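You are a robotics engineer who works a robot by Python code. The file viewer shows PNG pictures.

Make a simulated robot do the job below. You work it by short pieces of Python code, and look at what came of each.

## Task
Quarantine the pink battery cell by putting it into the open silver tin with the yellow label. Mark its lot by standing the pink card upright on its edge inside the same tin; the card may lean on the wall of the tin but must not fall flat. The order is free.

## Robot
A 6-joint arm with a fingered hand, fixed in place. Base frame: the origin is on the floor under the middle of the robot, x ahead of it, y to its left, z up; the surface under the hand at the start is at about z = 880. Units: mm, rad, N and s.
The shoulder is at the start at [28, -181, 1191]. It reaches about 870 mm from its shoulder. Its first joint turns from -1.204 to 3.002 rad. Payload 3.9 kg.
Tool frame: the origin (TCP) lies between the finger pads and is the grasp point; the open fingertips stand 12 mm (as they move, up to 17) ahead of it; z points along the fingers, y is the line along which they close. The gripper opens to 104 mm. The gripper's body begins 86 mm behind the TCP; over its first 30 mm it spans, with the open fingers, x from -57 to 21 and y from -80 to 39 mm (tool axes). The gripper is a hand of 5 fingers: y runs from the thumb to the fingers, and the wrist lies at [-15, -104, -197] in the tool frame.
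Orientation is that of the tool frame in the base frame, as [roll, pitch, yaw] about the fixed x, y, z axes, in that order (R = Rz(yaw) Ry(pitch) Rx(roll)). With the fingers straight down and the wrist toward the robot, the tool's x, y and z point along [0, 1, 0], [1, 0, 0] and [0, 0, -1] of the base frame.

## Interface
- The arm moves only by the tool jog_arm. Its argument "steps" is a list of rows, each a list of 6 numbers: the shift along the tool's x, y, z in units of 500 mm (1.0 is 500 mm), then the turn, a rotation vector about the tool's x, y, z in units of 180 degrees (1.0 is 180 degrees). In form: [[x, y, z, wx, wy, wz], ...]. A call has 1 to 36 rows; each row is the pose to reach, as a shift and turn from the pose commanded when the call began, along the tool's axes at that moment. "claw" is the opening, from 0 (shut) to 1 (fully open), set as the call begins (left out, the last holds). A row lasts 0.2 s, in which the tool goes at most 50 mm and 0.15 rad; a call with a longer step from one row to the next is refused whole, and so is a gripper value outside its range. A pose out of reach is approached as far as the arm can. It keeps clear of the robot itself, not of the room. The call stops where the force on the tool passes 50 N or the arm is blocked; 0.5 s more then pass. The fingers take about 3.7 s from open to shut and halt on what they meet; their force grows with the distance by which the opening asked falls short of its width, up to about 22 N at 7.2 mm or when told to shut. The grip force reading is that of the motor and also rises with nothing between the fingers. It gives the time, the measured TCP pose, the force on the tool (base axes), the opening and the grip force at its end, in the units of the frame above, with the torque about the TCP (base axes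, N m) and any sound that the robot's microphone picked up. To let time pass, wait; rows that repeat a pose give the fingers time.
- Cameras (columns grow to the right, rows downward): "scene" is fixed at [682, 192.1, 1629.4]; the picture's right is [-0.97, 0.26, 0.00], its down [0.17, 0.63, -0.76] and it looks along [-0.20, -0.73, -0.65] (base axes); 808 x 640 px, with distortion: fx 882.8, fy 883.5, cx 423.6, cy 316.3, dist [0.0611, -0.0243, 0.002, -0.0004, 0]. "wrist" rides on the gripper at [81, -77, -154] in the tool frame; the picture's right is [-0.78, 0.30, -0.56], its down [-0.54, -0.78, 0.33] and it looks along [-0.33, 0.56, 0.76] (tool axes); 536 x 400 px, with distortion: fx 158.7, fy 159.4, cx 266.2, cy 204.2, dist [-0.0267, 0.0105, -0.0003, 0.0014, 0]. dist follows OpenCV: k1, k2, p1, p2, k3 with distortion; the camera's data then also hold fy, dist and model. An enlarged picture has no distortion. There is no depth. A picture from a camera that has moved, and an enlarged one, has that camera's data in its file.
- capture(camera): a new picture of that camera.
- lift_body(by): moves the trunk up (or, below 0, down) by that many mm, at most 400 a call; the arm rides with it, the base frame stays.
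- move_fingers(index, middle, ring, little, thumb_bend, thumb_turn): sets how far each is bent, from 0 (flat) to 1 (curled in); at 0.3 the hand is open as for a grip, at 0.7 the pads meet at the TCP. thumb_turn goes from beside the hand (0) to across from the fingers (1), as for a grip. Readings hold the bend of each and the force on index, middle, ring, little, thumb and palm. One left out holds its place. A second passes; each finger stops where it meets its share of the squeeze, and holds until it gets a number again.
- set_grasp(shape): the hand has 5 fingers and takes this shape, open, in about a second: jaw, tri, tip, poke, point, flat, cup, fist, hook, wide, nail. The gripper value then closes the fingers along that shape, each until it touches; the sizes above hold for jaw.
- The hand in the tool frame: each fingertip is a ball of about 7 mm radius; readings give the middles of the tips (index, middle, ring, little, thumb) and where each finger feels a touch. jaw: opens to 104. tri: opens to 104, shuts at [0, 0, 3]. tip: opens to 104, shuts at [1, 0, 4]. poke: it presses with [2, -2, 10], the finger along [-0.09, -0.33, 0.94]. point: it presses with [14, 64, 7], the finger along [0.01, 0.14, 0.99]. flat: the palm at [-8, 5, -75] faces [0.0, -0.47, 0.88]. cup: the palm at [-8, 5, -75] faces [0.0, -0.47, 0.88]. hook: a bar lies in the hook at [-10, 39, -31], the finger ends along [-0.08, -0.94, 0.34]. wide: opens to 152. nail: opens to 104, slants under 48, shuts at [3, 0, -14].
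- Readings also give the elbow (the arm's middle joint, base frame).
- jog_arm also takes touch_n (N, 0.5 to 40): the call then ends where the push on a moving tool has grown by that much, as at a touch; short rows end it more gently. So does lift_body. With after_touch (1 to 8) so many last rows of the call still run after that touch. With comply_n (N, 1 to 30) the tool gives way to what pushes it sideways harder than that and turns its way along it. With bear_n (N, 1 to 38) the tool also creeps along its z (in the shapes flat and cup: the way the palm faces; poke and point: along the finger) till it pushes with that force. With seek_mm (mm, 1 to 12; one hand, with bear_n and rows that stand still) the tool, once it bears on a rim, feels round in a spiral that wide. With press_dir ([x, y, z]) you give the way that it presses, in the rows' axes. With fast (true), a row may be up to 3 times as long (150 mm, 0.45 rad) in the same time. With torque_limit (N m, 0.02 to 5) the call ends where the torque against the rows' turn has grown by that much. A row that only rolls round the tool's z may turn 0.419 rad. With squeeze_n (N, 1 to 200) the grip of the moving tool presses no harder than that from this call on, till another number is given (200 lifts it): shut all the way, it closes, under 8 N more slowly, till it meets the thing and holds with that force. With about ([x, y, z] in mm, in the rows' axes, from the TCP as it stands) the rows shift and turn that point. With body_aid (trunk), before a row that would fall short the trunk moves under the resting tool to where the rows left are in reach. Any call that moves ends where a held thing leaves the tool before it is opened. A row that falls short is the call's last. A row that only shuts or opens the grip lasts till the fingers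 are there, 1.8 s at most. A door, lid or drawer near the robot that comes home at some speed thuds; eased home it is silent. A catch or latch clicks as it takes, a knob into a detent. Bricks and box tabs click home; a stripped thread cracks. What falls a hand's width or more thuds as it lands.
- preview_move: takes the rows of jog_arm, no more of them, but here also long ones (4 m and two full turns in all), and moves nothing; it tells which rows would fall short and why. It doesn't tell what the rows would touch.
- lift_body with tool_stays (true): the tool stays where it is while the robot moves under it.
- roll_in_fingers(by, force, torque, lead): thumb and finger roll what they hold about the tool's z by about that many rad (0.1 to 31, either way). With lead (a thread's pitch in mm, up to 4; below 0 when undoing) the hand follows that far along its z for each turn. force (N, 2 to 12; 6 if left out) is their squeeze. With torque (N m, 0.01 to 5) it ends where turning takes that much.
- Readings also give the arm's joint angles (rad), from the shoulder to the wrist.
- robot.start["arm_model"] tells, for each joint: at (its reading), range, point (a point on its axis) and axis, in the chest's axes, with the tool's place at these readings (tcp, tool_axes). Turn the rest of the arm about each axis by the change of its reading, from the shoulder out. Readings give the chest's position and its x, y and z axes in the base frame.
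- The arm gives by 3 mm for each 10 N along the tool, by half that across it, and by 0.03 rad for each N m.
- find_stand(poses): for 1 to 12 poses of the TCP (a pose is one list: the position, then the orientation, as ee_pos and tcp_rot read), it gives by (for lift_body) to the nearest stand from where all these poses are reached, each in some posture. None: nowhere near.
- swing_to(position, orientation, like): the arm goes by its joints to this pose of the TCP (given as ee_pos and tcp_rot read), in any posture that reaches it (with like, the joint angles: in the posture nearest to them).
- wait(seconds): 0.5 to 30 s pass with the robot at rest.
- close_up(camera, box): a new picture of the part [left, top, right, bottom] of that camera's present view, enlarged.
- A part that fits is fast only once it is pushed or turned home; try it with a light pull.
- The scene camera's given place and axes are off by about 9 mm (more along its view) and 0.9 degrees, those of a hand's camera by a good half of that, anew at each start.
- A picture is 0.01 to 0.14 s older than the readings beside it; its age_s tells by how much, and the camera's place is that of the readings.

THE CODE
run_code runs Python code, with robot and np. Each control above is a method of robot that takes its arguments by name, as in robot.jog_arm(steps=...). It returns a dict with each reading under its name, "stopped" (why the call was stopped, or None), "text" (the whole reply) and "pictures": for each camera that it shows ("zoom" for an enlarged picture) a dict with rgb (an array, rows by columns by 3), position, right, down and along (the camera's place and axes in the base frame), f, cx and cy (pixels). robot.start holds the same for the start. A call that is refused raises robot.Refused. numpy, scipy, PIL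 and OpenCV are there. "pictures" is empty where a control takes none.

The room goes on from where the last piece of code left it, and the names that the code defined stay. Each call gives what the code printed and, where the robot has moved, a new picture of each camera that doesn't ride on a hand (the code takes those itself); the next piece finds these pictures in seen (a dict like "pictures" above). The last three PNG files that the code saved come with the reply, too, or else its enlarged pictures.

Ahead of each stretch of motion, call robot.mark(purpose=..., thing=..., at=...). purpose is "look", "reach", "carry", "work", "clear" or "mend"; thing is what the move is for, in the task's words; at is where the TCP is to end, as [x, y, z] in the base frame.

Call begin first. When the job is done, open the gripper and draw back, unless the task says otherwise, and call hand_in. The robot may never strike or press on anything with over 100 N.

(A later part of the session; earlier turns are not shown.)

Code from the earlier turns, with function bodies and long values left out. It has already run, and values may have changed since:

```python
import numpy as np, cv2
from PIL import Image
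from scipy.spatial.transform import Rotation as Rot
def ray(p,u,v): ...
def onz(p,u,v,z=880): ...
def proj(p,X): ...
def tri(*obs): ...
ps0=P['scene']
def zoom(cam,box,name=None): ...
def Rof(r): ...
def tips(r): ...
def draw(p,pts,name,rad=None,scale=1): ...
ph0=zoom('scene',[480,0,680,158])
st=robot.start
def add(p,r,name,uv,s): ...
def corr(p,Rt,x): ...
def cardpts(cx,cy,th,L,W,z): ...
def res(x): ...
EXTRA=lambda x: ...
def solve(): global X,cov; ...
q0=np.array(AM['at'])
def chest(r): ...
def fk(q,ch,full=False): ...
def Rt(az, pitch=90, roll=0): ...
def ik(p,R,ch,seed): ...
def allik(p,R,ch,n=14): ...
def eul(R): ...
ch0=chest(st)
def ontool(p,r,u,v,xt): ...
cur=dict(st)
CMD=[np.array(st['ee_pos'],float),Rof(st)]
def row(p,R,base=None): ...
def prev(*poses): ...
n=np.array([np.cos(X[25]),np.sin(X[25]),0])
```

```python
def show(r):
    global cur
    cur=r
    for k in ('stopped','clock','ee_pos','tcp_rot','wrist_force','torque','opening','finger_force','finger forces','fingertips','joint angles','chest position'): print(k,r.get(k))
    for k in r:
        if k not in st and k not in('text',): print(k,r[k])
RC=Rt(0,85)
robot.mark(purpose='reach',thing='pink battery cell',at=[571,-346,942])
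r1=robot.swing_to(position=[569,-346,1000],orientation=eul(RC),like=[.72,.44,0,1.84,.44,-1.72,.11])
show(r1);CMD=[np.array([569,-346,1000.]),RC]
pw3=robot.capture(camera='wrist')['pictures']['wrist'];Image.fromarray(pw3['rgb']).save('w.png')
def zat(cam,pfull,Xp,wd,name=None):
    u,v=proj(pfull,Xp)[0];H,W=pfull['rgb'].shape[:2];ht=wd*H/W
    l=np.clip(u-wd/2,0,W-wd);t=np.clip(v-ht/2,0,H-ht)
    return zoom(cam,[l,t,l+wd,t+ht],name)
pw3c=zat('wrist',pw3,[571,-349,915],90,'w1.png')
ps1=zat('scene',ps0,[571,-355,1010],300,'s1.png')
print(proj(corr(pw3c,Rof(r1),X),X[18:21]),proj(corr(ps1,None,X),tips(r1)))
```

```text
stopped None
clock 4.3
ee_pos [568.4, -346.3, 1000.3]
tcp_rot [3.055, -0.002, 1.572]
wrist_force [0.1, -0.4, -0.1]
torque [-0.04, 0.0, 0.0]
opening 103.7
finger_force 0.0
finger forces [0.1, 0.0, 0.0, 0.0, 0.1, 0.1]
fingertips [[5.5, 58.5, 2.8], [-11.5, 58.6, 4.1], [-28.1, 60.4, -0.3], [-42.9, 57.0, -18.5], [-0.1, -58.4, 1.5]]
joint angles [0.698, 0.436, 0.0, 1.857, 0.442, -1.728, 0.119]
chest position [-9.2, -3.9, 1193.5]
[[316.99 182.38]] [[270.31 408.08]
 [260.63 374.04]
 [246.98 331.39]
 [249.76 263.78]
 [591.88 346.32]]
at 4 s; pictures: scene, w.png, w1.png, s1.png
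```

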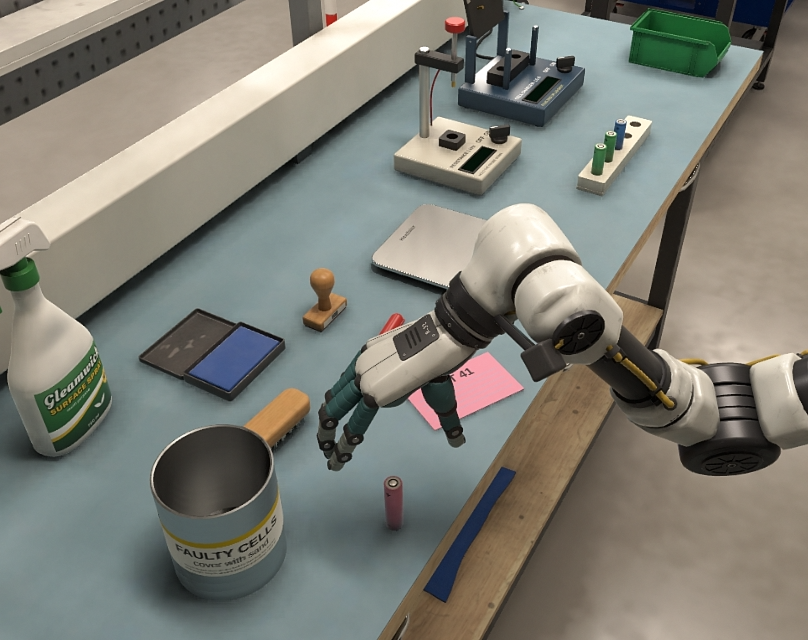

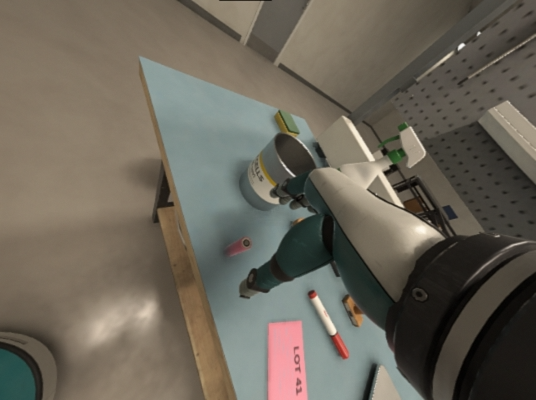

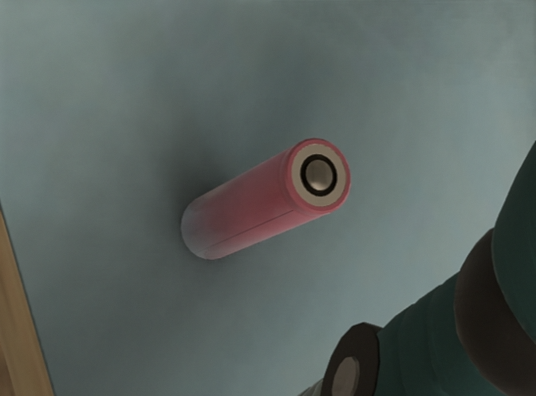

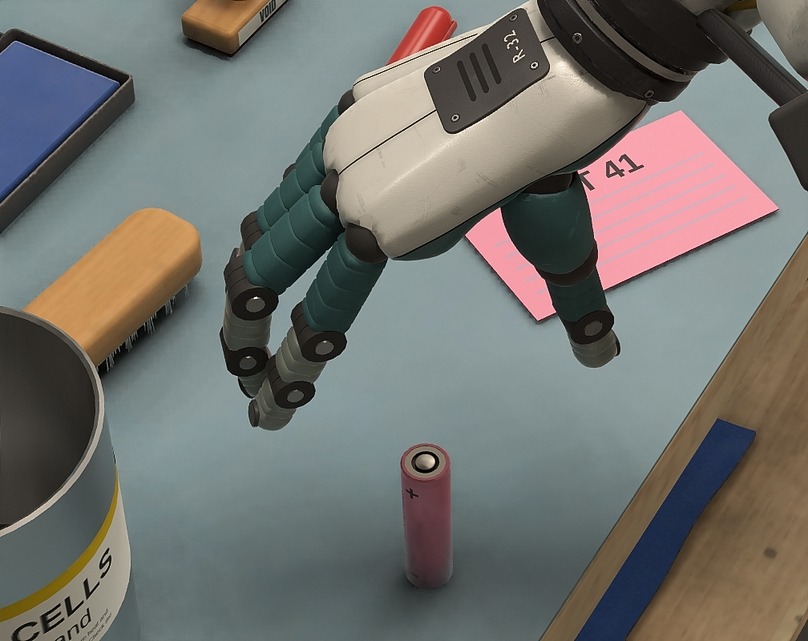

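```python
add(pw3c,r1,('cell',),(319,175.5),1.5)
add(ps1,None,('fix',tips(r1)[0]),(272,410),3);add(ps1,None,('fix',tips(r1)[4]),(594,346),3)
pw3t=zat('wrist',pw3,[735,-360,960],120,'w1.png')
pw3k=zoom('wrist',[200,300,330,397],'w2.png')
s=solve()
R=RC;off=R@np.array([17,-5,0])
print(prev(([571,-346,942],R),([571,-349,1040],R),([620,-349,1090],R),(np.array([735,-360,1090])+off,R),(np.array([735,-360,945])+off,R)))
```

```text
cost 9.095386173181687 60
scene [9.25 0.83 4.58] [-0.12  0.18 -0.14] wrist [-3.09  2.36  2.85] [-0.29  0.03 -0.13]
table 880.9920332680308 2.9294646566092095 card [ 447.56 -514.48    0.29  127.     76.11] [1.38 2.82 0.   0.61 0.51]
cell [ 572.08 -349.27  945.67] [0.99 2.33 2.7 ] tin [ 736.33 -361.14 1005.78   54.82] [1.01 2.52 2.64 0.33] edge -44.81483358220985 599.6103576008261 1.4150005653251634
every row is in reach
fingertips at the last pose, as now bent (base frame): [[788.0, -337.0, 947.0], [789.0, -354.0, 946.0], [789.0, -371.0, 950.0], [785.0, -386.0, 968.0], [671.0, -343.0, 937.0]]
at 4 s; pictures: scene, w1.png, w2.png
```

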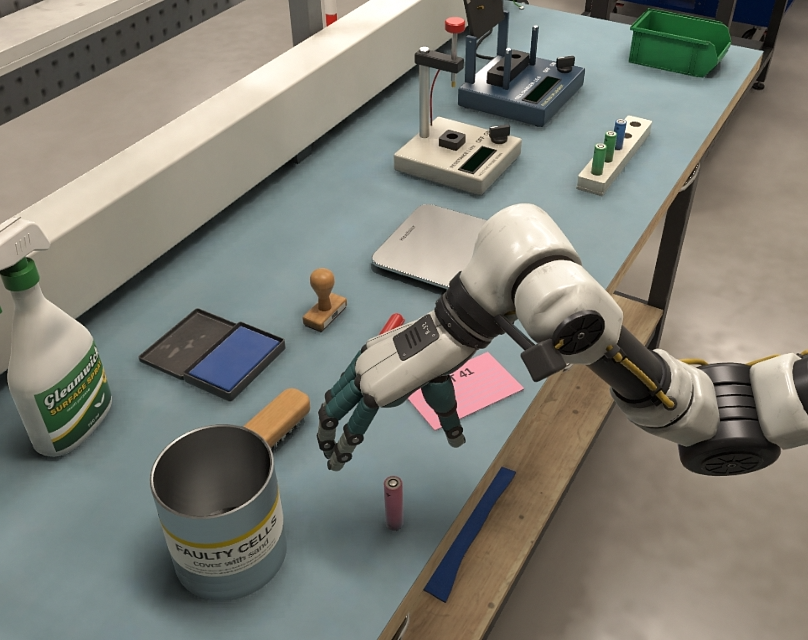

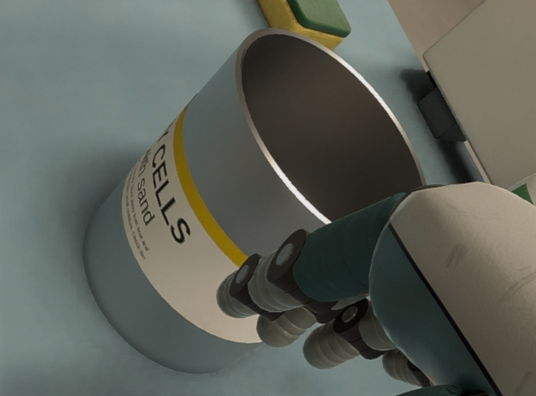

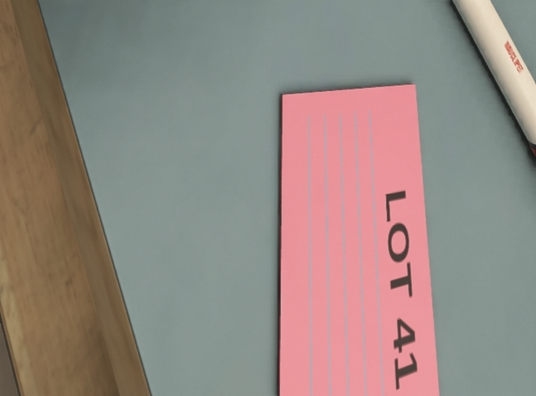

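```python
add(pw3k,r1,('card',3),(282.5,94.5),1.5);add(pw3k,r1,('card',0),(415,84.5),1.5)
for q in [(39,0),(151,395)]: add(pw3k,r1,('edge',),q,2)
for q in [(236,65),(275,27),(424,178),(280,181)]: add(pw3t,r1,('rim',),q,2)
for q in [(84,250),(205,373)]: add(pw3t,r1,('base',),q,3)
s=solve()
from scipy.spatial.transform import Slerp
from scipy.interpolate import PchipInterpolator
def path(poses,step=35,astep=.12,ease=True):
    pts=[CMD]+[[np.array(p,float),R] for p,R in poses]
    d=[max(np.linalg.norm(b[0]-a[0])/step,Rot.from_matrix(a[1].T@b[1]).magnitude()/astep,1e-3) for a,b in zip(pts,pts[1:])]
    T=np.r_[0,np.cumsum(d)];f=PchipInterpolator(T,np.array([p for p,_ in pts]));sl=Slerp(T,Rot.from_matrix([R for _,R in pts]))
    N=int(np.ceil(T[-1]))+(1 if ease else 0)
    w_=np.ones(N)
    if ease and N>2: w_[0]=w_[-1]=.5
    ts=np.minimum(np.cumsum(w_)/w_.sum()*T[-1],T[-1])
    return [(f(t),sl(t).as_matrix()) for t in ts]
def run(ps,hold=0,**kw):
    global CMD
    ps=list(ps)+[ps[-1]]*hold
    r=robot.jog_arm(steps=[row(p,R) for p,R in ps],**kw)
    CMD=[np.array(ps[-1][0],float),ps[-1][1]] if not r['stopped'] else [np.array(r['ee_pos']),Rof(r)]
    show(r);return r
cell=X[18:21].copy()
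G=cell+[0,0,-8]-RC@np.array([-2.5,0,3.5]);print(G)
robot.mark(purpose='reach',thing='pink battery cell',at=G.tolist())
r2=run(path([(G,RC)],step=10),hold=1,claw=.45)
pw4=robot.capture(camera='wrist')['pictures']['wrist']
pw4c=zat('wrist',pw4,cell,110,'w1.png')
ps2=zat('scene',ps0,cell+[0,0,20],180,'s1.png')
print(proj(corr(pw4c,Rof(r2),X),X[18:21]),proj(corr(ps2,None,X),tips(r2)))
```

```text
cost 11.384121706378995 72
scene [10.48  1.16  3.32] [-0.19  0.25 -0.19] wrist [-3.24  2.73  3.06] [-0.31  0.12 -0.13]
table 882.4409384624599 1.9856810113347234 card [ 447.57 -513.48    0.29  126.69   75.9 ] [1.15 1.98 0.   0.34 0.37]
cell [ 572.1  -348.74  946.38] [0.95 1.87 2.1 ] tin [ 736.15 -360.59 1006.3    54.87] [0.95 2.   1.97 0.27] edge -44.85893112260367 599.2583762127896 1.244797976801616
[ 571.8  -346.24  941.87]
stopped None
clock 6.0
ee_pos [571.7, -347.4, 941.9]
tcp_rot [3.055, -0.002, 1.574]
wrist_force [-0.6, 0.2, 0.3]
torque [0.0, -0.04, 0.01]
opening 46.7
finger_force 0.0
finger forces [0.1, 0.1, 0.0, 0.0, 0.0, 0.0]
fingertips [[6.4, 30.3, 3.8], [-11.6, 31.0, 4.6], [-26.7, 31.4, -0.3], [-42.1, 32.4, -11.7], [-0.2, -32.0, 3.2]]
joint angles [0.581, 0.421, 0.0, 1.822, 0.412, -1.581, 0.099]
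chest position [-9.3, -4.0, 1193.5]
joints allow a turn about the tool's z of [1.745, -1.396]
[[264.09 203.3 ]] [[310.55 471.48]
 [289.31 410.82]
 [273.78 344.6 ]
 [256.68 259.23]
 [578.79 402.04]]
at 6 s; pictures: scene, w1.png, s1.png
```

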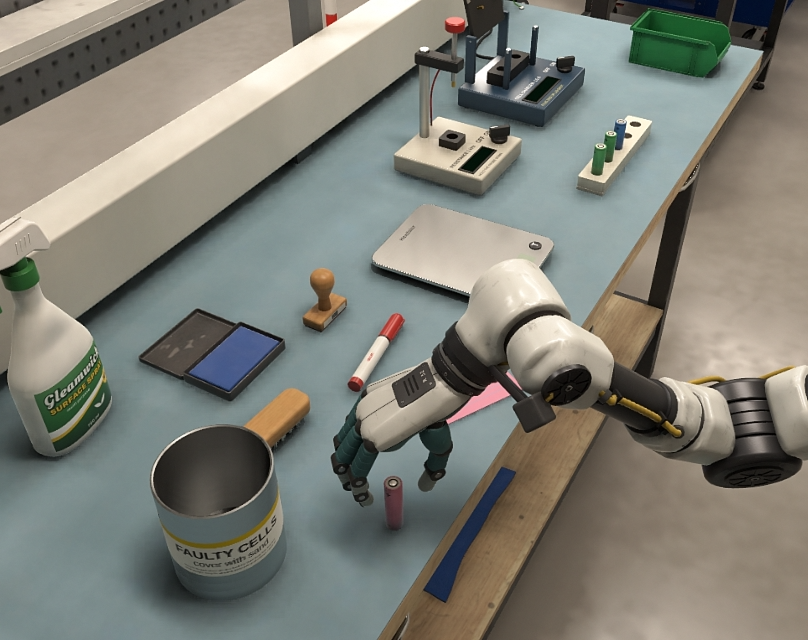

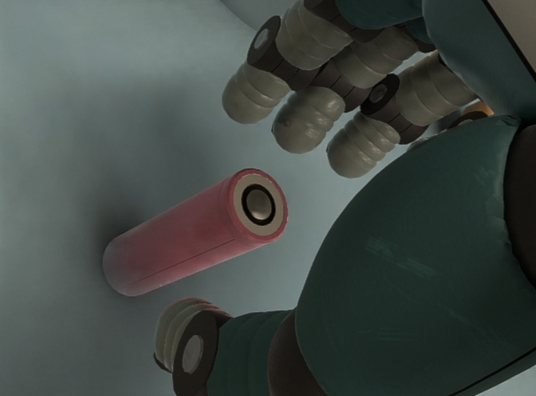

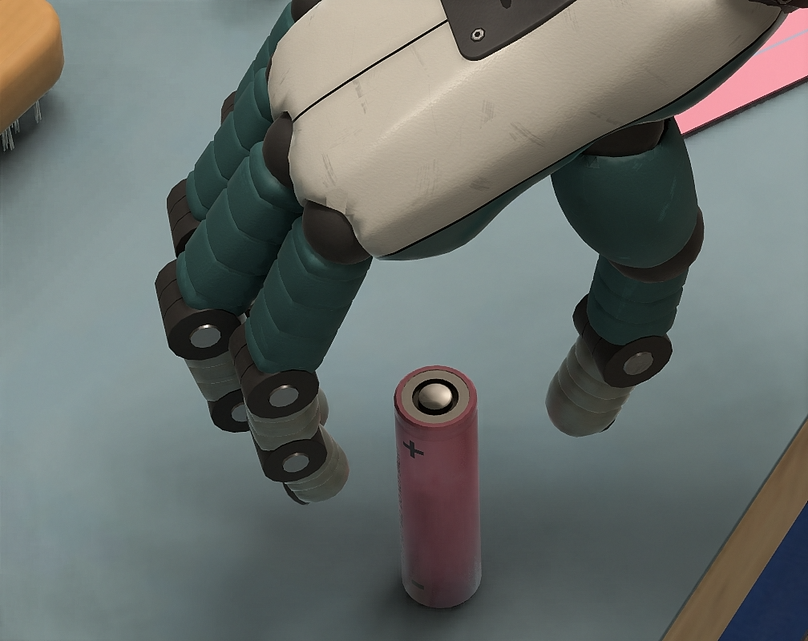

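```python
add(pw4c,r2,('cell',),(258.5,205),1.5);add(ps2,None,('cell',),(436,397),2)
for i,q in enumerate([(246,100),(296,129),(350,155)]): add(pw4c,r2,('fix',tips(r2)[i]),q,3)
add(ps2,None,('fix',tips(r2)[0]),(316,470),4);add(ps2,None,('fix',tips(r2)[4]),(580,403),4)
s=solve();print(s.fun[-14:])
print('cell top in tool',Rof(r2).T@(X[18:21]-r2['ee_pos']))
for nm,uv,xt in [('iMCP',(335,232),10),('iPIP',(284,397),17),('iDIP',(296,462),15),('itip',(316,470),6.4),('mPIP',(205,336),-1),('mDIP',(234,412),-3),('tIP',(637,363),9),('tMCP',(655,240),0),('ttip',(580,403),0)]:
    print(nm,ontool(ps2,r2,*uv,xt))
```

```text
cost 19.146268057609685 86
scene [11.91  1.78  2.91] [-0.31  0.19 -0.35] wrist [-4.51  4.03  1.65] [-0.19  0.25 -0.01]
table 882.8479124449455 0.9727336632417459 card [ 447.74 -514.03    0.29  126.71   75.95] [0.7  0.89 0.   0.32 0.36]
cell [ 572.8  -349.61  946.56] [0.48 0.64 0.86] tin [ 736.89 -361.81 1006.96   54.83] [0.7  0.83 0.84 0.25] edge -44.99984114397109 599.8767419579591 0.8552531849296826
[ 1.55 -0.59 -0.02  0.37  0.7  -0.57  0.95  0.92  0.68 -0.43 -0.4   1.04  0.57  0.25]
cell top in tool [-2.2   1.49 -4.55]
iMCP [ 10.    30.46 -76.67]
iPIP [ 17.    40.99 -36.37]
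iDIP [ 15.    36.99 -12.2 ]
itip [ 6.4  30.02  2.43]
mPIP [ -1.    54.   -38.11]
mDIP [-3.   46.48 -9.71]
tIP [  9.   -39.76 -19.18]
tMCP [  0.   -43.63 -47.78]
ttip [  0.   -31.34   2.43]
at 6 s; pictures: none, as the robot has not moved
```

```python
r3=run([(CMD[0]+[.7,0,0],RC)],hold=1,claw=0,squeeze_n=10)
print(r3['text'])
pw5c=zat('wrist',pw4,cell,110,'w1.png')
ps3=zat('scene',ps0,cell+[0,0,20],180,'s1.png')
```

```text
stopped None
clock 8.8
ee_pos [571.0, -346.2, 943.1]
tcp_rot [3.055, -0.002, 1.574]
wrist_force [-1.1, 0.4, 0.8]
torque [0.01, 0.01, -0.02]
opening 7.7
finger_force 9.9
finger forces [0.1, 4.7, 0.0, 0.1, 7.3, 0.0]
fingertips [[5.1, 1.3, 2.3], [-11.2, 13.9, 3.9], [-27.0, 3.6, 1.0], [-41.8, 5.9, -12.3], [1.6, -10.4, 2.1]]
joint angles [0.583, 0.419, 0.0, 1.82, 0.41, -1.581, 0.098]
chest position [-9.2, -3.9, 1193.5]
touch [None, [-9.6, 8.9, 2.5], None, None, [-0.7, -4.7, 2.2]]
joints allow a turn about the tool's z of [1.745, -1.396]
clock: 8.8
ee_pos: [571.0, -346.2, 943.1]
tcp_rot: [3.055, -0.002, 1.574]
wrist_force: [-1.1, 0.4, 0.8]
torque: [0.01, 0.01, -0.02]
opening: 7.7
finger_force: 9.9
shape: jaw
bend: [0.72, 0.65, 0.71, 0.71, 0.66, 1.0]
finger forces: [0.1, 4.7, 0.0, 0.1, 7.3, 0.0]
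fingertips: [[5.1, 1.3, 2.3], [-11.2, 13.9, 3.9], [-27.0, 3.6, 1.0], [-41.8, 5.9, -12.3], [1.6, -10.4, 2.1]]
touch: [-, [-9.6, 8.9, 2.5], -, -, [-0.7, -4.7, 2.2]]
joint angles: [0.583, 0.419, 0.0, 1.82, 0.41, -1.581, 0.098]
elbow: [203.4, -316.5, 944.0]
joints allow a turn about the tool's z of: [1.745, -1.396]
trunk travel left (down, up): [-298.0, 160.0]
chest position: [-9.2, -3.9, 1193.5]
chest axes: [[0.9976, 0.0002, -0.0695], [0.0, 1.0, 0.003], [0.0695, -0.0029, 0.9976]]
at 9 s; pictures: scene, w1.png, s1.png
```

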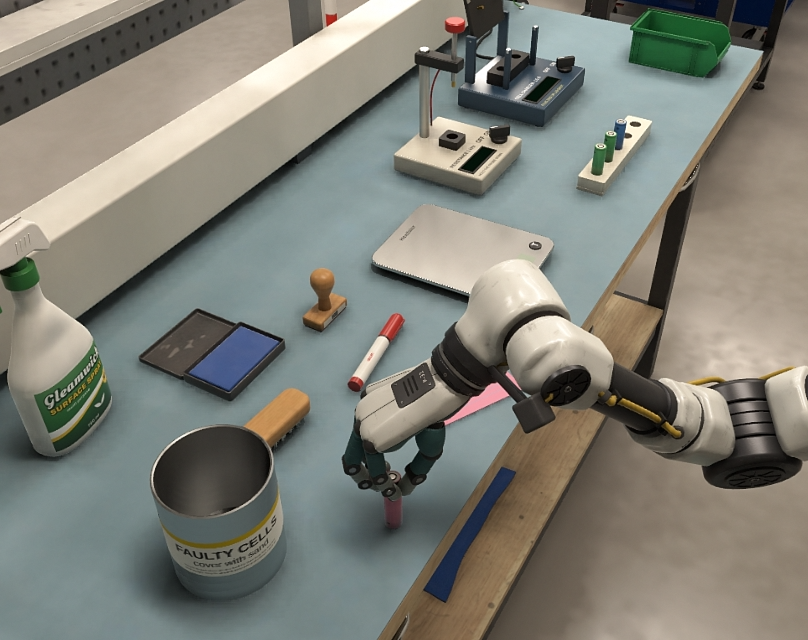

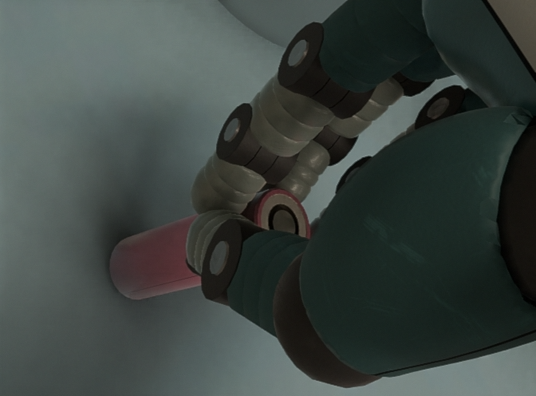

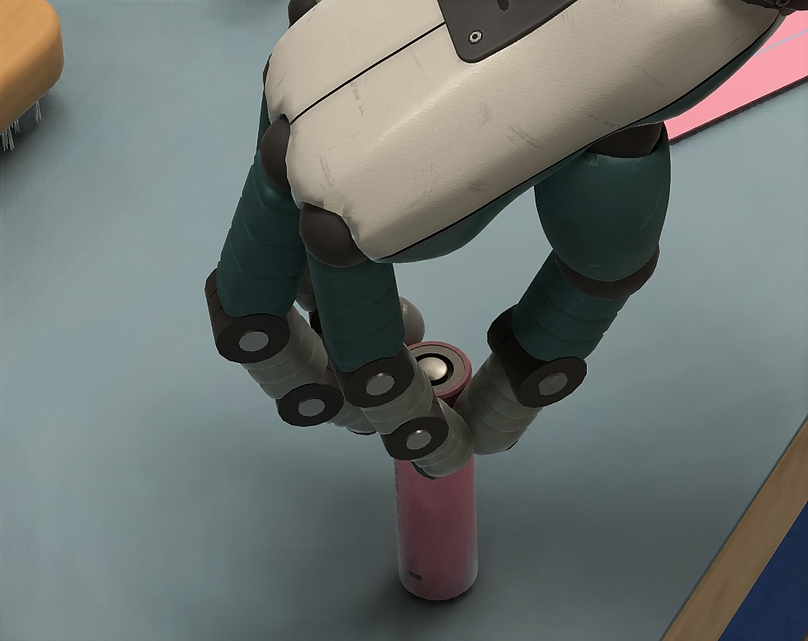

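```python
def T(r,Xp): return Rof(r).T@(np.array(Xp)-r['ee_pos'])
top,e=tri((corr(pw5c,Rof(r3),X),284,219),(corr(ps3,None,X),433,369));print(top,e,T(r3,top))
bot,e=tri((corr(pw5c,Rof(r3),X),136,267),(corr(ps3,None,X),438,567));print(bot,e,T(r3,bot))
pw6c=zat('wrist',pw4,cell,90,'w1.png')
ps4=zat('scene',ps0,cell+[0,0,0],135,'s1.png')
```

```text
[ 572.61 -353.46  952.64] [np.float64(0.5948901970737996), np.float64(0.5948901970737634)] [-7.24  2.41 -9.38]
[ 573.89 -349.27  887.6 ] [np.float64(0.36824559777105054), np.float64(0.36824559777120996)] [-3.19 -1.93 55.53]
at 9 s; pictures: w1.png, s1.png
```

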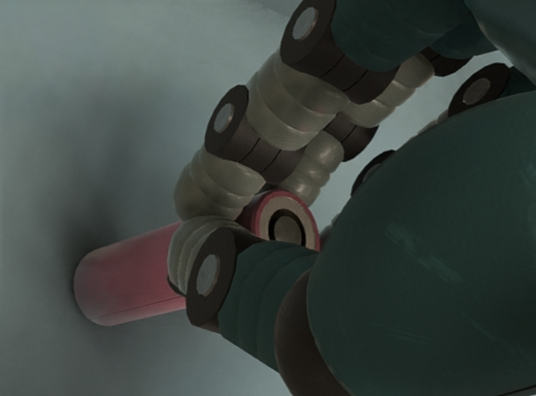

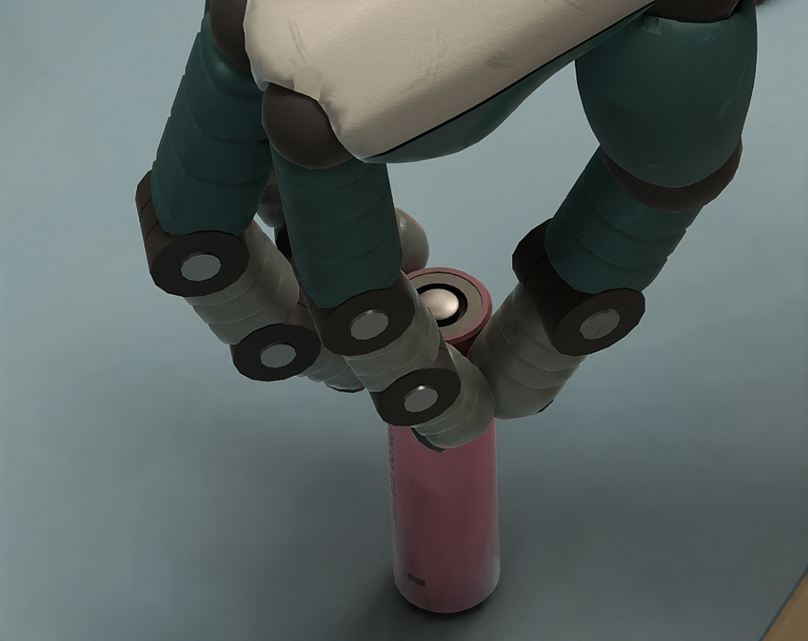

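```python
for nm,uv,xt in [('iPIP',(380,384),16),('iDIP',(419,439),14),('mPIP',(253,341),-1),('mDIP',(311,407),-3),('tIP',(552,384),10),('tMCP',(612,258),0)]:
    print(nm,ontool(ps3,r3,*uv,xt))
tin=X[21:24].copy()
D=np.array([tin[0]+1,tin[1]+12,1020])
robot.mark(purpose='carry',thing='pink battery cell',at=[D[0],D[1],978])
r4=run(path([([573,-346,985],RC),([610,-347,1065],RC),([680,-348,1092],RC),([D[0]-4,D[1],1082],RC),([D[0],D[1],1055],RC),(D,RC)],step=22),hold=1)
pw7=robot.capture(camera='wrist')['pictures']['wrist']
pw7c=zat('wrist',pw7,tin,160,'w1.png')
ps5=zat('scene',ps0,tin+[0,0,20],260,'s1.png')
```

```text
iPIP [ 16.    21.12 -34.62]
iDIP [ 14.    10.82 -12.13]
mPIP [ -1.    44.49 -34.33]
mDIP [-3.   30.35 -7.49]
tIP [ 10.   -19.33 -18.22]
tMCP [  0.   -33.27 -44.26]
stopped stopped in row 7: the held thing left the tool; the commanded pose is now the measured one
clock 10.6
ee_pos [613.0, -348.3, 1068.6]
tcp_rot [3.058, -0.003, 1.575]
wrist_force [0.0, -0.1, 0.2]
torque [0.03, -0.01, 0.02]
opening 0.0
finger_force 3.7
finger forces [0.1, 0.0, 0.2, 0.1, 0.1, 0.0]
fingertips [[5.8, 3.5, 3.1], [-11.8, 5.3, 4.0], [-27.4, 2.8, 0.2], [-41.8, 5.9, -12.3], [-0.6, -7.0, 3.4]]
joint angles [0.981, 0.346, 0.0, 1.625, 0.353, -1.803, 0.017]
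chest position [-9.1, -2.4, 1194.2]
joints allow a turn about the tool's z of [1.571, -1.222]
stopped in row 7 the held thing left the tool; the commanded pose is now the measured one
at 11 s; pictures: scene, w1.png, s1.png
```

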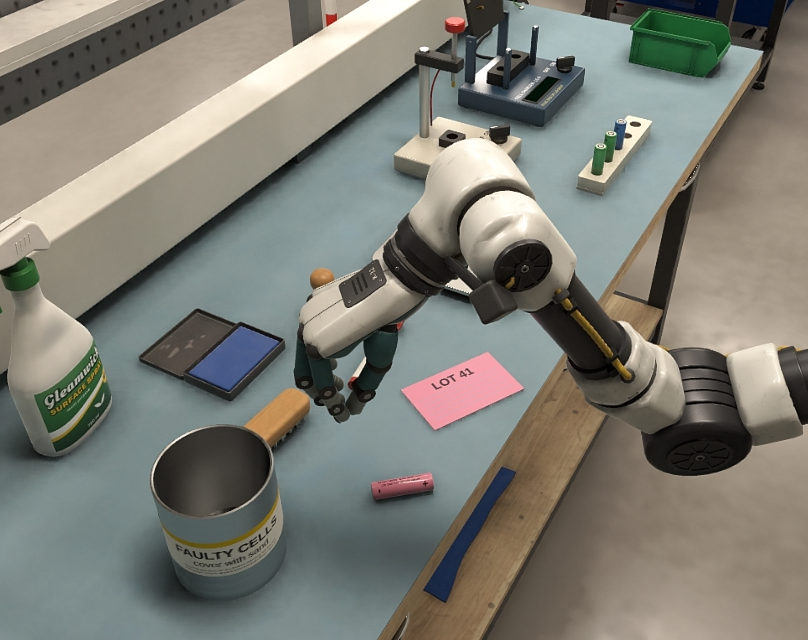

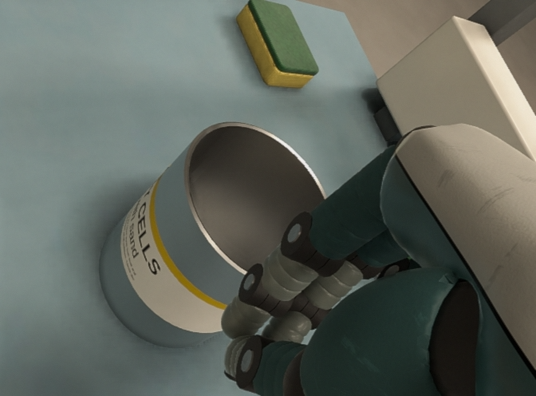

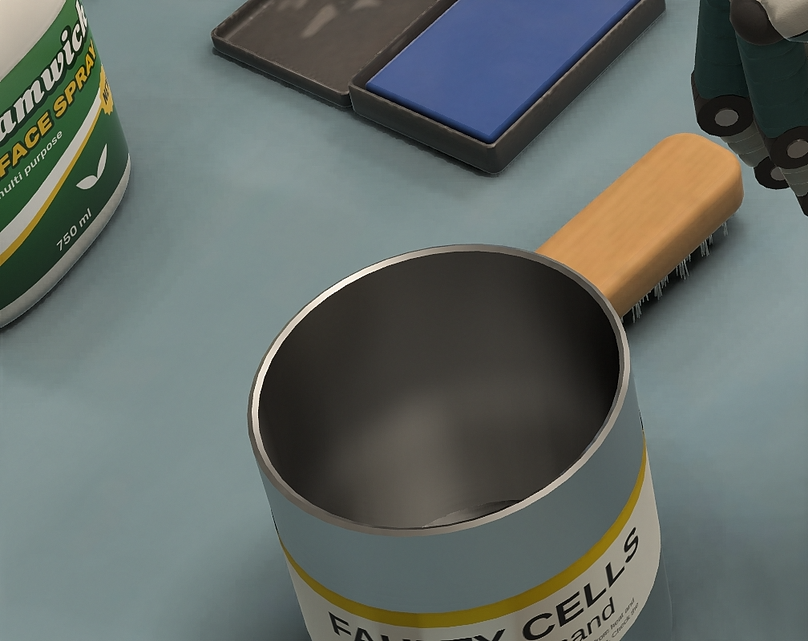

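```python
pw8=robot.capture(camera='wrist')['pictures']['wrist']
cg=onz(corr(ps0,None,X),402,487,892);print(cg)
pw8c=zat('wrist',pw8,cg,90,'w1.png')
ps6=zat('scene',ps0,cg,135,'s1.png')
for q in [(184,182),(235,122)]: add(pw7c,r4,('rim',),q,1.5)
for q in [(248,412),(472,244),(631,358),(420,535)]: add(ps5,None,('rim',),q,2)
```

```text
[ 555.44 -385.34  892.  ]
at 11 s; pictures: w1.png, s1.png
```

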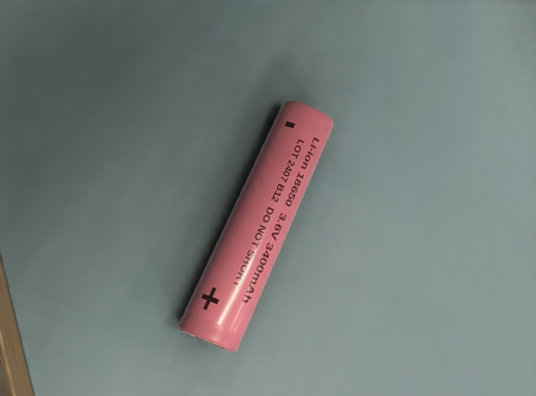

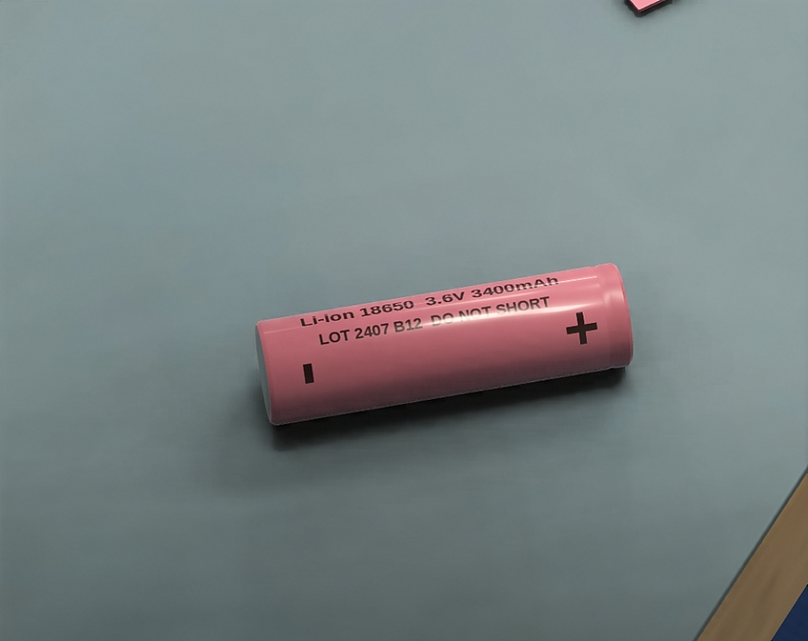

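```python
s=solve()
zc=X[12]+9.15
e1=[onz(corr(ps6,None,X),264,373,zc),onz(corr(pw8c,Rof(r4),X),309,111,zc)]
e2=[onz(corr(ps6,None,X),621,315,zc),onz(corr(pw8c,Rof(r4),X),208,340,zc)]
print(e1,e2)
e1=np.mean(e1,0);e2=np.mean(e2,0);cc=(e1+e2)/2;ca=np.degrees(np.arctan2(*(e1-e2)[1::-1]));print(cc,ca,np.linalg.norm(e1-e2))
def track(ps,q=None):
    q=np.array(cur['joint angles']) if q is None else q
    out=[]
    for p,R in ps:
        q,e=ik(p,R,chest(cur),q);out.append(np.r_[q,e])
    return np.array(out)
for az in (ca+90,ca-90):
    R=Rt(az,88);G=cc-R@np.array([-4,-.6,0]);G[2]=X[12]+11.5
    print(az,G,prev((G+[0,0,40],R),(G,R)))
    print(track(path([(G+[0,0,40],R),(G,R)],astep=.3)))
```

```text
cost 19.918253942869566 92
scene [12.    2.06  3.  ] [-0.32  0.18 -0.36] wrist [-4.49  4.03  1.66] [-0.19  0.24 -0.  ]
table 882.8062288048482 0.953522467113797 card [ 447.72 -514.09    0.29  126.73   75.96] [0.69 0.88 0.   0.32 0.36]
cell [ 572.83 -349.65  946.48] [0.48 0.64 0.86] tin [ 736.89 -361.87 1006.97   54.75] [0.62 0.8  0.81 0.21] edge -45.009309880901235 599.8808080281348 0.8470795602955138
[array([ 587.1 , -388.49,  891.96]), array([ 587.35, -388.79,  891.96])] [array([ 523.18, -384.21,  891.96]), array([ 522.58, -385.37,  891.96])]
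[ 555.05 -386.71  891.96] -3.426974234381452 64.46262987643237
86.57302576561855 [ 551.1  -385.87  894.31] would fall short: row 1 (row 1: joint 5 at its end (1 is at the shoulder); short by 11.0 mm and 0.122 rad; another posture of the arm reaches the last pose; with body_aid the robot looks for a place from which the rows are in reach)
fingertips at the last pose, as now bent (base frame): [[545.0, -380.0, 889.0], [562.0, -379.0, 890.0], [578.0, -384.0, 893.0], [593.0, -382.0, 906.0], [551.0, -391.0, 890.0]]
[[ 0.94  0.44  0.    1.64  0.54 -1.78 -0.05  0.  ]
 [ 0.88  0.57  0.    1.63  0.84 -1.74 -0.23  0.  ]
 [ 0.86  0.65  0.    1.55  1.06 -1.74 -0.48  0.  ]
 [ 0.89  0.66  0.    1.42  1.19 -1.81 -0.76  0.  ]
 [ 0.95  0.62  0.    1.24  1.2  -1.93 -1.07  0.  ]
 [ 1.01  0.57  0.    1.06  1.15 -2.01 -1.38  9.34]
 [ 1.05  0.53  0.    0.91  1.05 -2.01 -1.54  4.92]
 [ 1.05  0.51  0.    0.86  1.02 -2.   -1.58  0.  ]]
-93.42697423438145 [ 559.01 -387.55  894.31] every row is in reach
fingertips at the last pose, as now bent (base frame): [[565.0, -391.0, 889.0], [548.0, -392.0, 891.0], [532.0, -388.0, 893.0], [517.0, -390.0, 905.0], [559.0, -381.0, 890.0]]
[[ 0.94  0.35  0.    1.66  0.27 -1.8   0.12  0.  ]
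 [ 0.88  0.29  0.    1.69  0.03 -1.82  0.3   0.  ]
 [ 0.84  0.23  0.    1.66 -0.2  -1.83  0.48  0.  ]
 [ 0.82  0.18  0.    1.58 -0.4  -1.84  0.69  0.  ]
 [ 0.82  0.14  0.    1.46 -0.55 -1.87  0.93  0.  ]
 [ 0.85  0.12  0.    1.29 -0.64 -1.92  1.2   0.  ]
 [ 0.83  0.11  0.    1.21 -0.64 -1.89  1.32  0.  ]
 [ 0.81  0.11  0.    1.2  -0.63 -1.86  1.35  0.  ]]
at 11 s; pictures: scene
```

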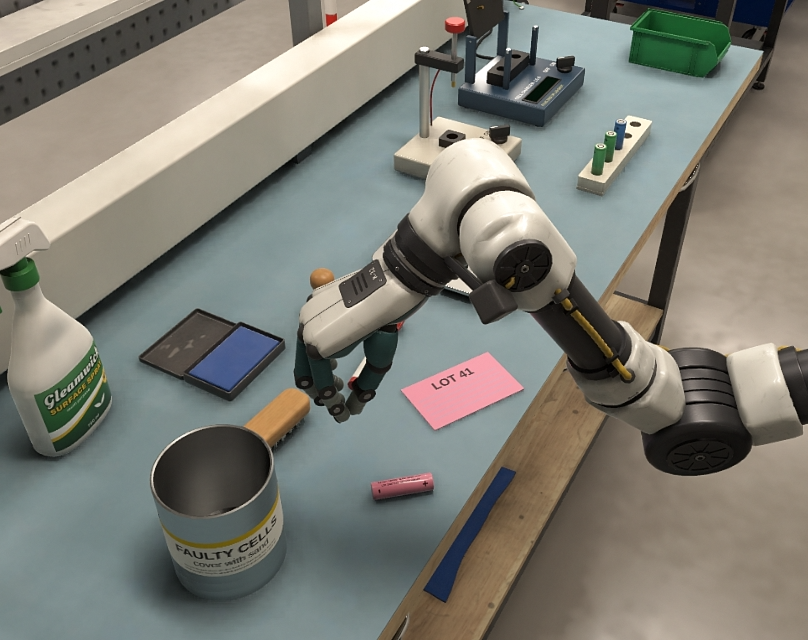

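```python
RG2=Rt(ca-90,88);G=cc-RG2@np.array([-4,-.6,3.5]);G[2]=X[12]+11.5
robot.mark(purpose='mend',thing='pink battery cell',at=G.tolist())
r5=run(path([(G+[2,1,40],RG2),(G+[0,0,8],RG2)],step=20,astep=.13),claw=.36,squeeze_n=200)
if not r5['stopped']:
    r6=run(path([(G+[0,0,-1.5],RG2)],step=1.5,ease=False),touch_n=1.5)
    print(r6['text'])
pw9=robot.capture(camera='wrist')['pictures']['wrist']
pw9c=zat('wrist',pw9,cc,110,'w1.png')
ps7=zat('scene',ps0,cc+[0,0,20],180,'s1.png')
print(tips(cur))
```

```text
stopped None
clock 14.5
ee_pos [558.0, -386.3, 902.5]
tcp_rot [3.104, 0.0, -0.06]
wrist_force [1.4, 0.6, -0.9]
torque [-0.01, 0.0, -0.03]
opening 38.4
finger_force 0.1
finger forces [0.1, 0.1, 0.1, 0.0, 0.0, 0.0]
fingertips [[5.9, 25.9, 3.6], [-11.5, 25.6, 4.1], [-28.0, 25.7, 0.1], [-41.1, 27.9, -12.0], [0.3, -26.9, 3.3]]
joint angles [0.819, 0.096, 0.0, 1.213, -0.651, -1.887, 1.332]
chest position [-9.3, -2.1, 1194.2]
joints allow a turn about the tool's z of [0.349, -3.142]
stopped stopped in row 7: the force on the tool changed by as much as was asked; the commanded pose now lies on the row's line, as far along as the tool got
clock 17.0
ee_pos [559.9, -385.5, 894.5]
tcp_rot [3.107, 0.0, -0.06]
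wrist_force [-0.3, -0.5, 2.1]
torque [0.09, 0.03, -0.01]
opening 36.1
finger_force 0.0
finger forces [0.0, 0.0, 0.0, 0.1, 1.7, 0.1]
fingertips [[5.9, 25.9, 3.6], [-11.5, 25.6, 4.1], [-28.0, 25.7, 0.1], [-41.1, 27.9, -12.0], [0.3, -24.8, 3.5]]
joint angles [0.808, 0.094, 0.0, 1.203, -0.646, -1.871, 1.346]
chest position [-9.6, -2.0, 1194.2]
touch [None, None, None, None, [3.2, -30.3, 11.4]]
joints allow a turn about the tool's z of [0.349, -3.316]
stopped in row 7 the force on the tool changed by as much as was asked; the commanded pose now lies on the row's line, as far along as the tool got
clock: 17.0
ee_pos: [559.9, -385.5, 894.5]
tcp_rot: [3.107, 0.0, -0.06]
wrist_force: [-0.3, -0.5, 2.1]
torque: [0.09, 0.03, -0.01]
opening: 36.1
finger_force: 0.0
shape: jaw
bend: [0.56, 0.55, 0.56, 0.56, 0.57, 1.0]
finger forces: [0.0, 0.0, 0.0, 0.1, 1.7, 0.1]
fingertips: [[5.9, 25.9, 3.6], [-11.5, 25.6, 4.1], [-28.0, 25.7, 0.1], [-41.1, 27.9, -12.0], [0.3, -24.8, 3.5]]
touch: [-, -, -, -, [3.2, -30.3, 11.4]]
joint angles: [0.808, 0.094, 0.0, 1.203, -0.646, -1.871, 1.346]
elbow: [274.3, -217.1, 968.4]
joints allow a turn about the tool's z of: [0.349, -3.316]
trunk travel left (down, up): [-298.0, 159.0]
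chest position: [-9.6, -2.0, 1194.2]
chest axes: [[0.9976, 0.0001, -0.0697], [0.0, 1.0, 0.0023], [0.0697, -0.0023, 0.9976]]
stopped in row 7: the force on the tool changed by as much as was asked; the commanded pose now lies on the row's line, as far along as the tool got
[[ 564.23 -411.82  891.8 ]
 [ 546.88 -410.49  891.29]
 [ 530.41 -409.46  895.29]
 [ 517.23 -410.45  907.46]
 [ 561.68 -360.9   890.14]]
at 17 s; pictures: scene, w1.png, s1.png
```

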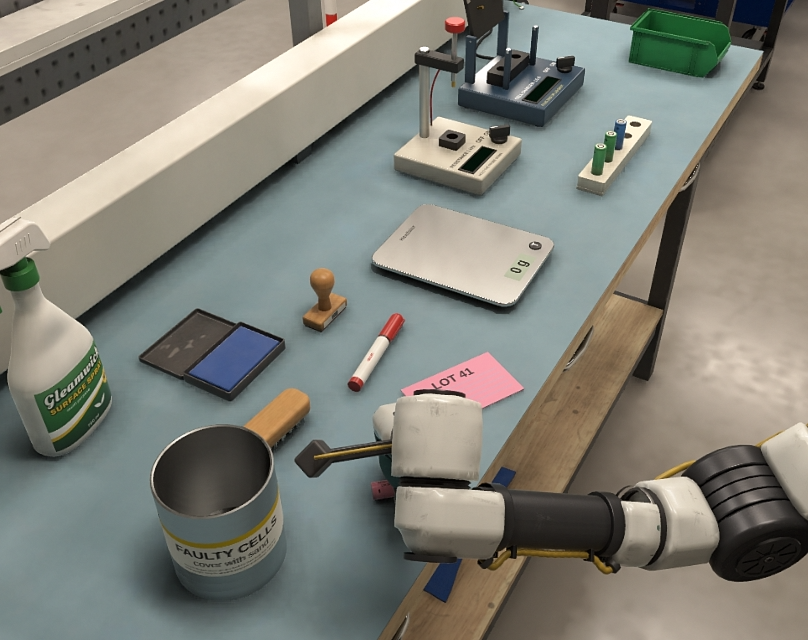

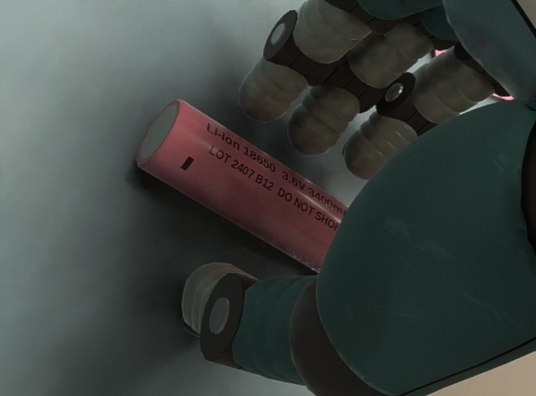

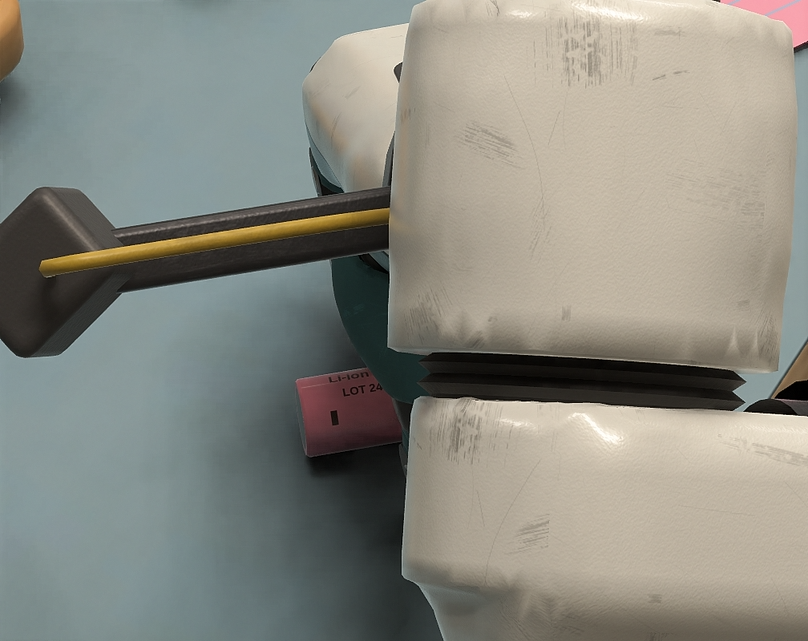

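```python
r7=run([(CMD[0]+[0,-.6,.3],CMD[1])],hold=5,claw=.115)
print(r7['text'])
pw10c=zat('wrist',pw9,cc,110,'w1.png')
```

```text
stopped None
clock 19.2
ee_pos [559.3, -387.5, 892.4]
tcp_rot [3.107, 0.0, -0.06]
wrist_force [-0.7, -1.1, 0.5]
torque [0.0, 0.04, -0.01]
opening 14.0
finger_force 5.0
finger forces [2.5, 0.7, 1.0, 0.0, 4.3, 0.1]
fingertips [[6.5, 14.3, 3.7], [-11.0, 13.6, 2.9], [-26.8, 11.9, 0.7], [-42.6, 10.3, -12.4], [-0.1, -15.8, 3.3]]
joint angles [0.808, 0.096, 0.0, 1.201, -0.646, -1.869, 1.346]
chest position [-9.4, -2.1, 1194.2]
mean force [-0.3, 0.06, 0.2]
touch [[6.5, 8.4, 3.4], [-10.6, 8.4, 2.4], [-27.5, 7.4, 2.1], None, [0.0, -10.8, 3.7]]
joints allow a turn about the tool's z of [0.349, -3.316]
clock: 19.2
ee_pos: [559.3, -387.5, 892.4]
tcp_rot: [3.107, 0.0, -0.06]
wrist_force: [-0.7, -1.1, 0.5]
mean force: [-0.3, 0.06, 0.2]
torque: [0.0, 0.04, -0.01]
opening: 14.0
finger_force: 5.0
shape: jaw
bend: [0.64, 0.65, 0.66, 0.69, 0.64, 1.0]
finger forces: [2.5, 0.7, 1.0, 0.0, 4.3, 0.1]
fingertips: [[6.5, 14.3, 3.7], [-11.0, 13.6, 2.9], [-26.8, 11.9, 0.7], [-42.6, 10.3, -12.4], [-0.1, -15.8, 3.3]]
touch: [[6.5, 8.4, 3.4], [-10.6, 8.4, 2.4], [-27.5, 7.4, 2.1], -, [0.0, -10.8, 3.7]]
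joint angles: [0.808, 0.096, 0.0, 1.201, -0.646, -1.869, 1.346]
elbow: [274.3, -217.1, 968.4]
joints allow a turn about the tool's z of: [0.349, -3.316]
trunk travel left (down, up): [-298.0, 159.0]
chest position: [-9.4, -2.1, 1194.2]
chest axes: [[0.9975, 0.0002, -0.07], [0.0, 1.0, 0.0024], [0.07, -0.0024, 0.9975]]
at 19 s; pictures: scene, w1.png
```

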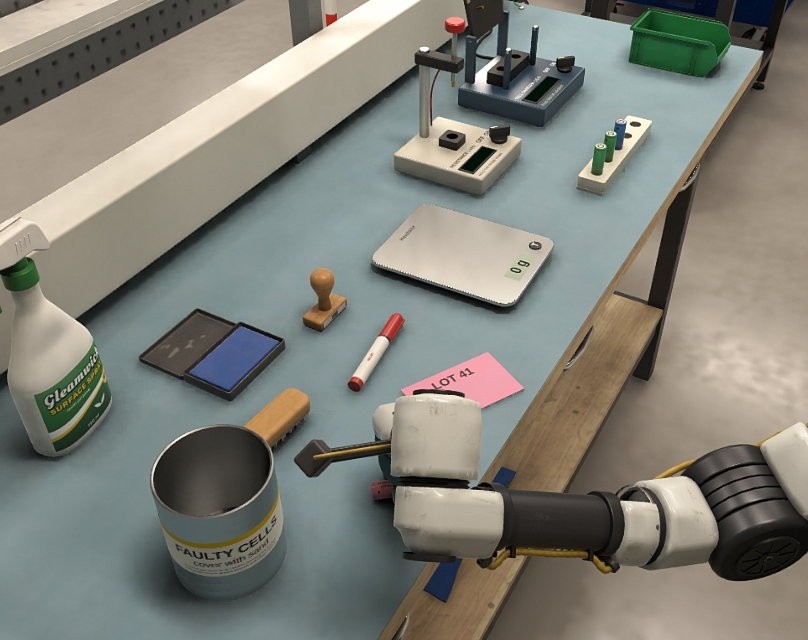

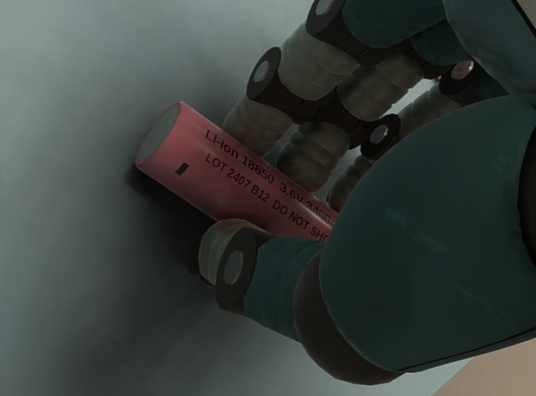

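```python
tin=X[21:24].copy()
RT=Rt(0,85)
D=np.array([tin[0]-1,tin[1]+10,1020])
robot.mark(purpose='carry',thing='pink battery cell',at=[D[0],D[1],972])
r8=run(path([(CMD[0]+[0,0,22],CMD[1])],step=7))
pw11c=zat('wrist',pw9,cc,110,'w1.png')
ps=path([([565,-383,990],Rt(-72,88)),([620,-370,1045],Rt(-40,86)),([705,-356,1050],Rt(-5,85)),(D+[-3,0,16],RT),(D,RT)],step=20,astep=.1)
print(len(ps));print(track(ps)[::3]);print(prev(*ps))
```

```text
stopped None
clock 20.7
ee_pos [558.9, -387.1, 915.2]
tcp_rot [3.106, 0.002, -0.06]
wrist_force [0.4, -0.2, -0.2]
torque [0.02, 0.01, 0.01]
opening 13.1
finger_force 4.9
finger forces [3.2, 1.4, 0.6, 0.1, 5.3, 0.0]
fingertips [[6.5, 14.3, 3.7], [-10.5, 13.7, 4.9], [-27.0, 11.8, 0.7], [-42.6, 10.3, -12.4], [-0.1, -15.8, 3.3]]
joint angles [0.84, 0.098, 0.0, 1.222, -0.656, -1.908, 1.311]
chest position [-9.3, -2.1, 1194.2]
touch [[5.7, 9.5, 3.9], [-9.5, 8.4, 4.2], [-27.4, 5.6, 2.2], None, [0.2, -10.0, 3.3]]
joints allow a turn about the tool's z of [0.175, -2.967]
19
[[ 0.84  0.11  0.    1.25 -0.64 -1.9   1.25  0.  ]
 [ 0.87  0.14  0.    1.43 -0.56 -1.9   0.92  0.  ]
 [ 0.92  0.16  0.    1.49 -0.43 -1.85  0.66  0.  ]
 [ 0.99  0.18  0.    1.45 -0.26 -1.75  0.45  0.  ]
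 [ 1.06  0.22  0.    1.34 -0.04 -1.63  0.24  0.  ]
 [ 1.19  0.24  0.    1.09  0.16 -1.49 -0.03  0.  ]
 [ 1.28  0.23  0.    0.82  0.21 -1.31 -0.16  0.  ]]
every row is in reach
fingertips at the last pose, as now bent (base frame): [[749.0, -347.0, 1016.0], [749.0, -363.0, 1016.0], [747.0, -380.0, 1019.0], [744.0, -396.0, 1031.0], [719.0, -353.0, 1014.0]]
at 21 s; pictures: scene, w1.png
```

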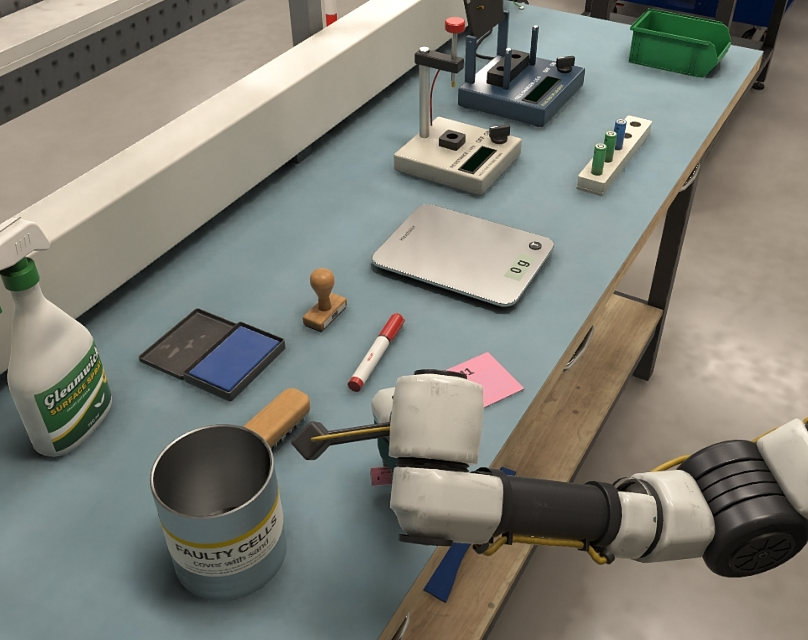

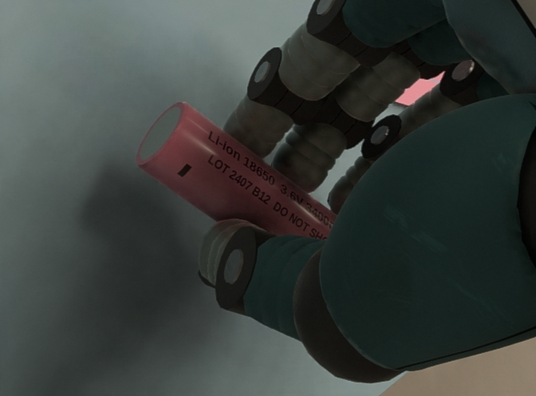

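```python
D=np.array([tin[0]-1,tin[1]+11,1005])
ps=path([([565,-383,990],Rt(-72,88)),([620,-370,1045],Rt(-40,86)),([705,-356,1052],Rt(-5,85)),(D+[-1,0,28],RT),(D,RT)],step=20,astep=.1)
r9=run(ps)
pw12=robot.capture(camera='wrist')['pictures']['wrist']
pw12c=zat('wrist',pw12,tin,140,'w1.png')
ps8=zat('scene',ps0,tin+[0,0,20],240,'s1.png')
```

```text
stopped None
clock 25.3
ee_pos [734.3, -352.3, 1002.7]
tcp_rot [3.053, -0.003, 1.568]
wrist_force [-0.4, 0.0, 0.0]
torque [0.01, -0.02, 0.01]
opening 12.8
finger_force 4.4
finger forces [2.7, 1.1, 0.2, 0.1, 4.2, 0.0]
fingertips [[6.5, 14.3, 3.7], [-10.8, 13.9, 4.2], [-26.4, 10.5, 0.6], [-42.6, 10.3, -12.4], [-0.1, -15.2, 2.7]]
joint angles [1.234, 0.222, 0.0, 0.859, 0.208, -1.3, -0.148]
chest position [-8.6, -2.5, 1194.2]
touch [[5.6, 8.9, 3.9], [-10.3, 8.2, 5.1], [-27.0, 5.2, 4.1], None, [-0.1, -9.3, 3.3]]
joints allow a turn about the tool's z of [1.047, -0.349]
at 25 s; pictures: scene, w1.png, s1.png
```

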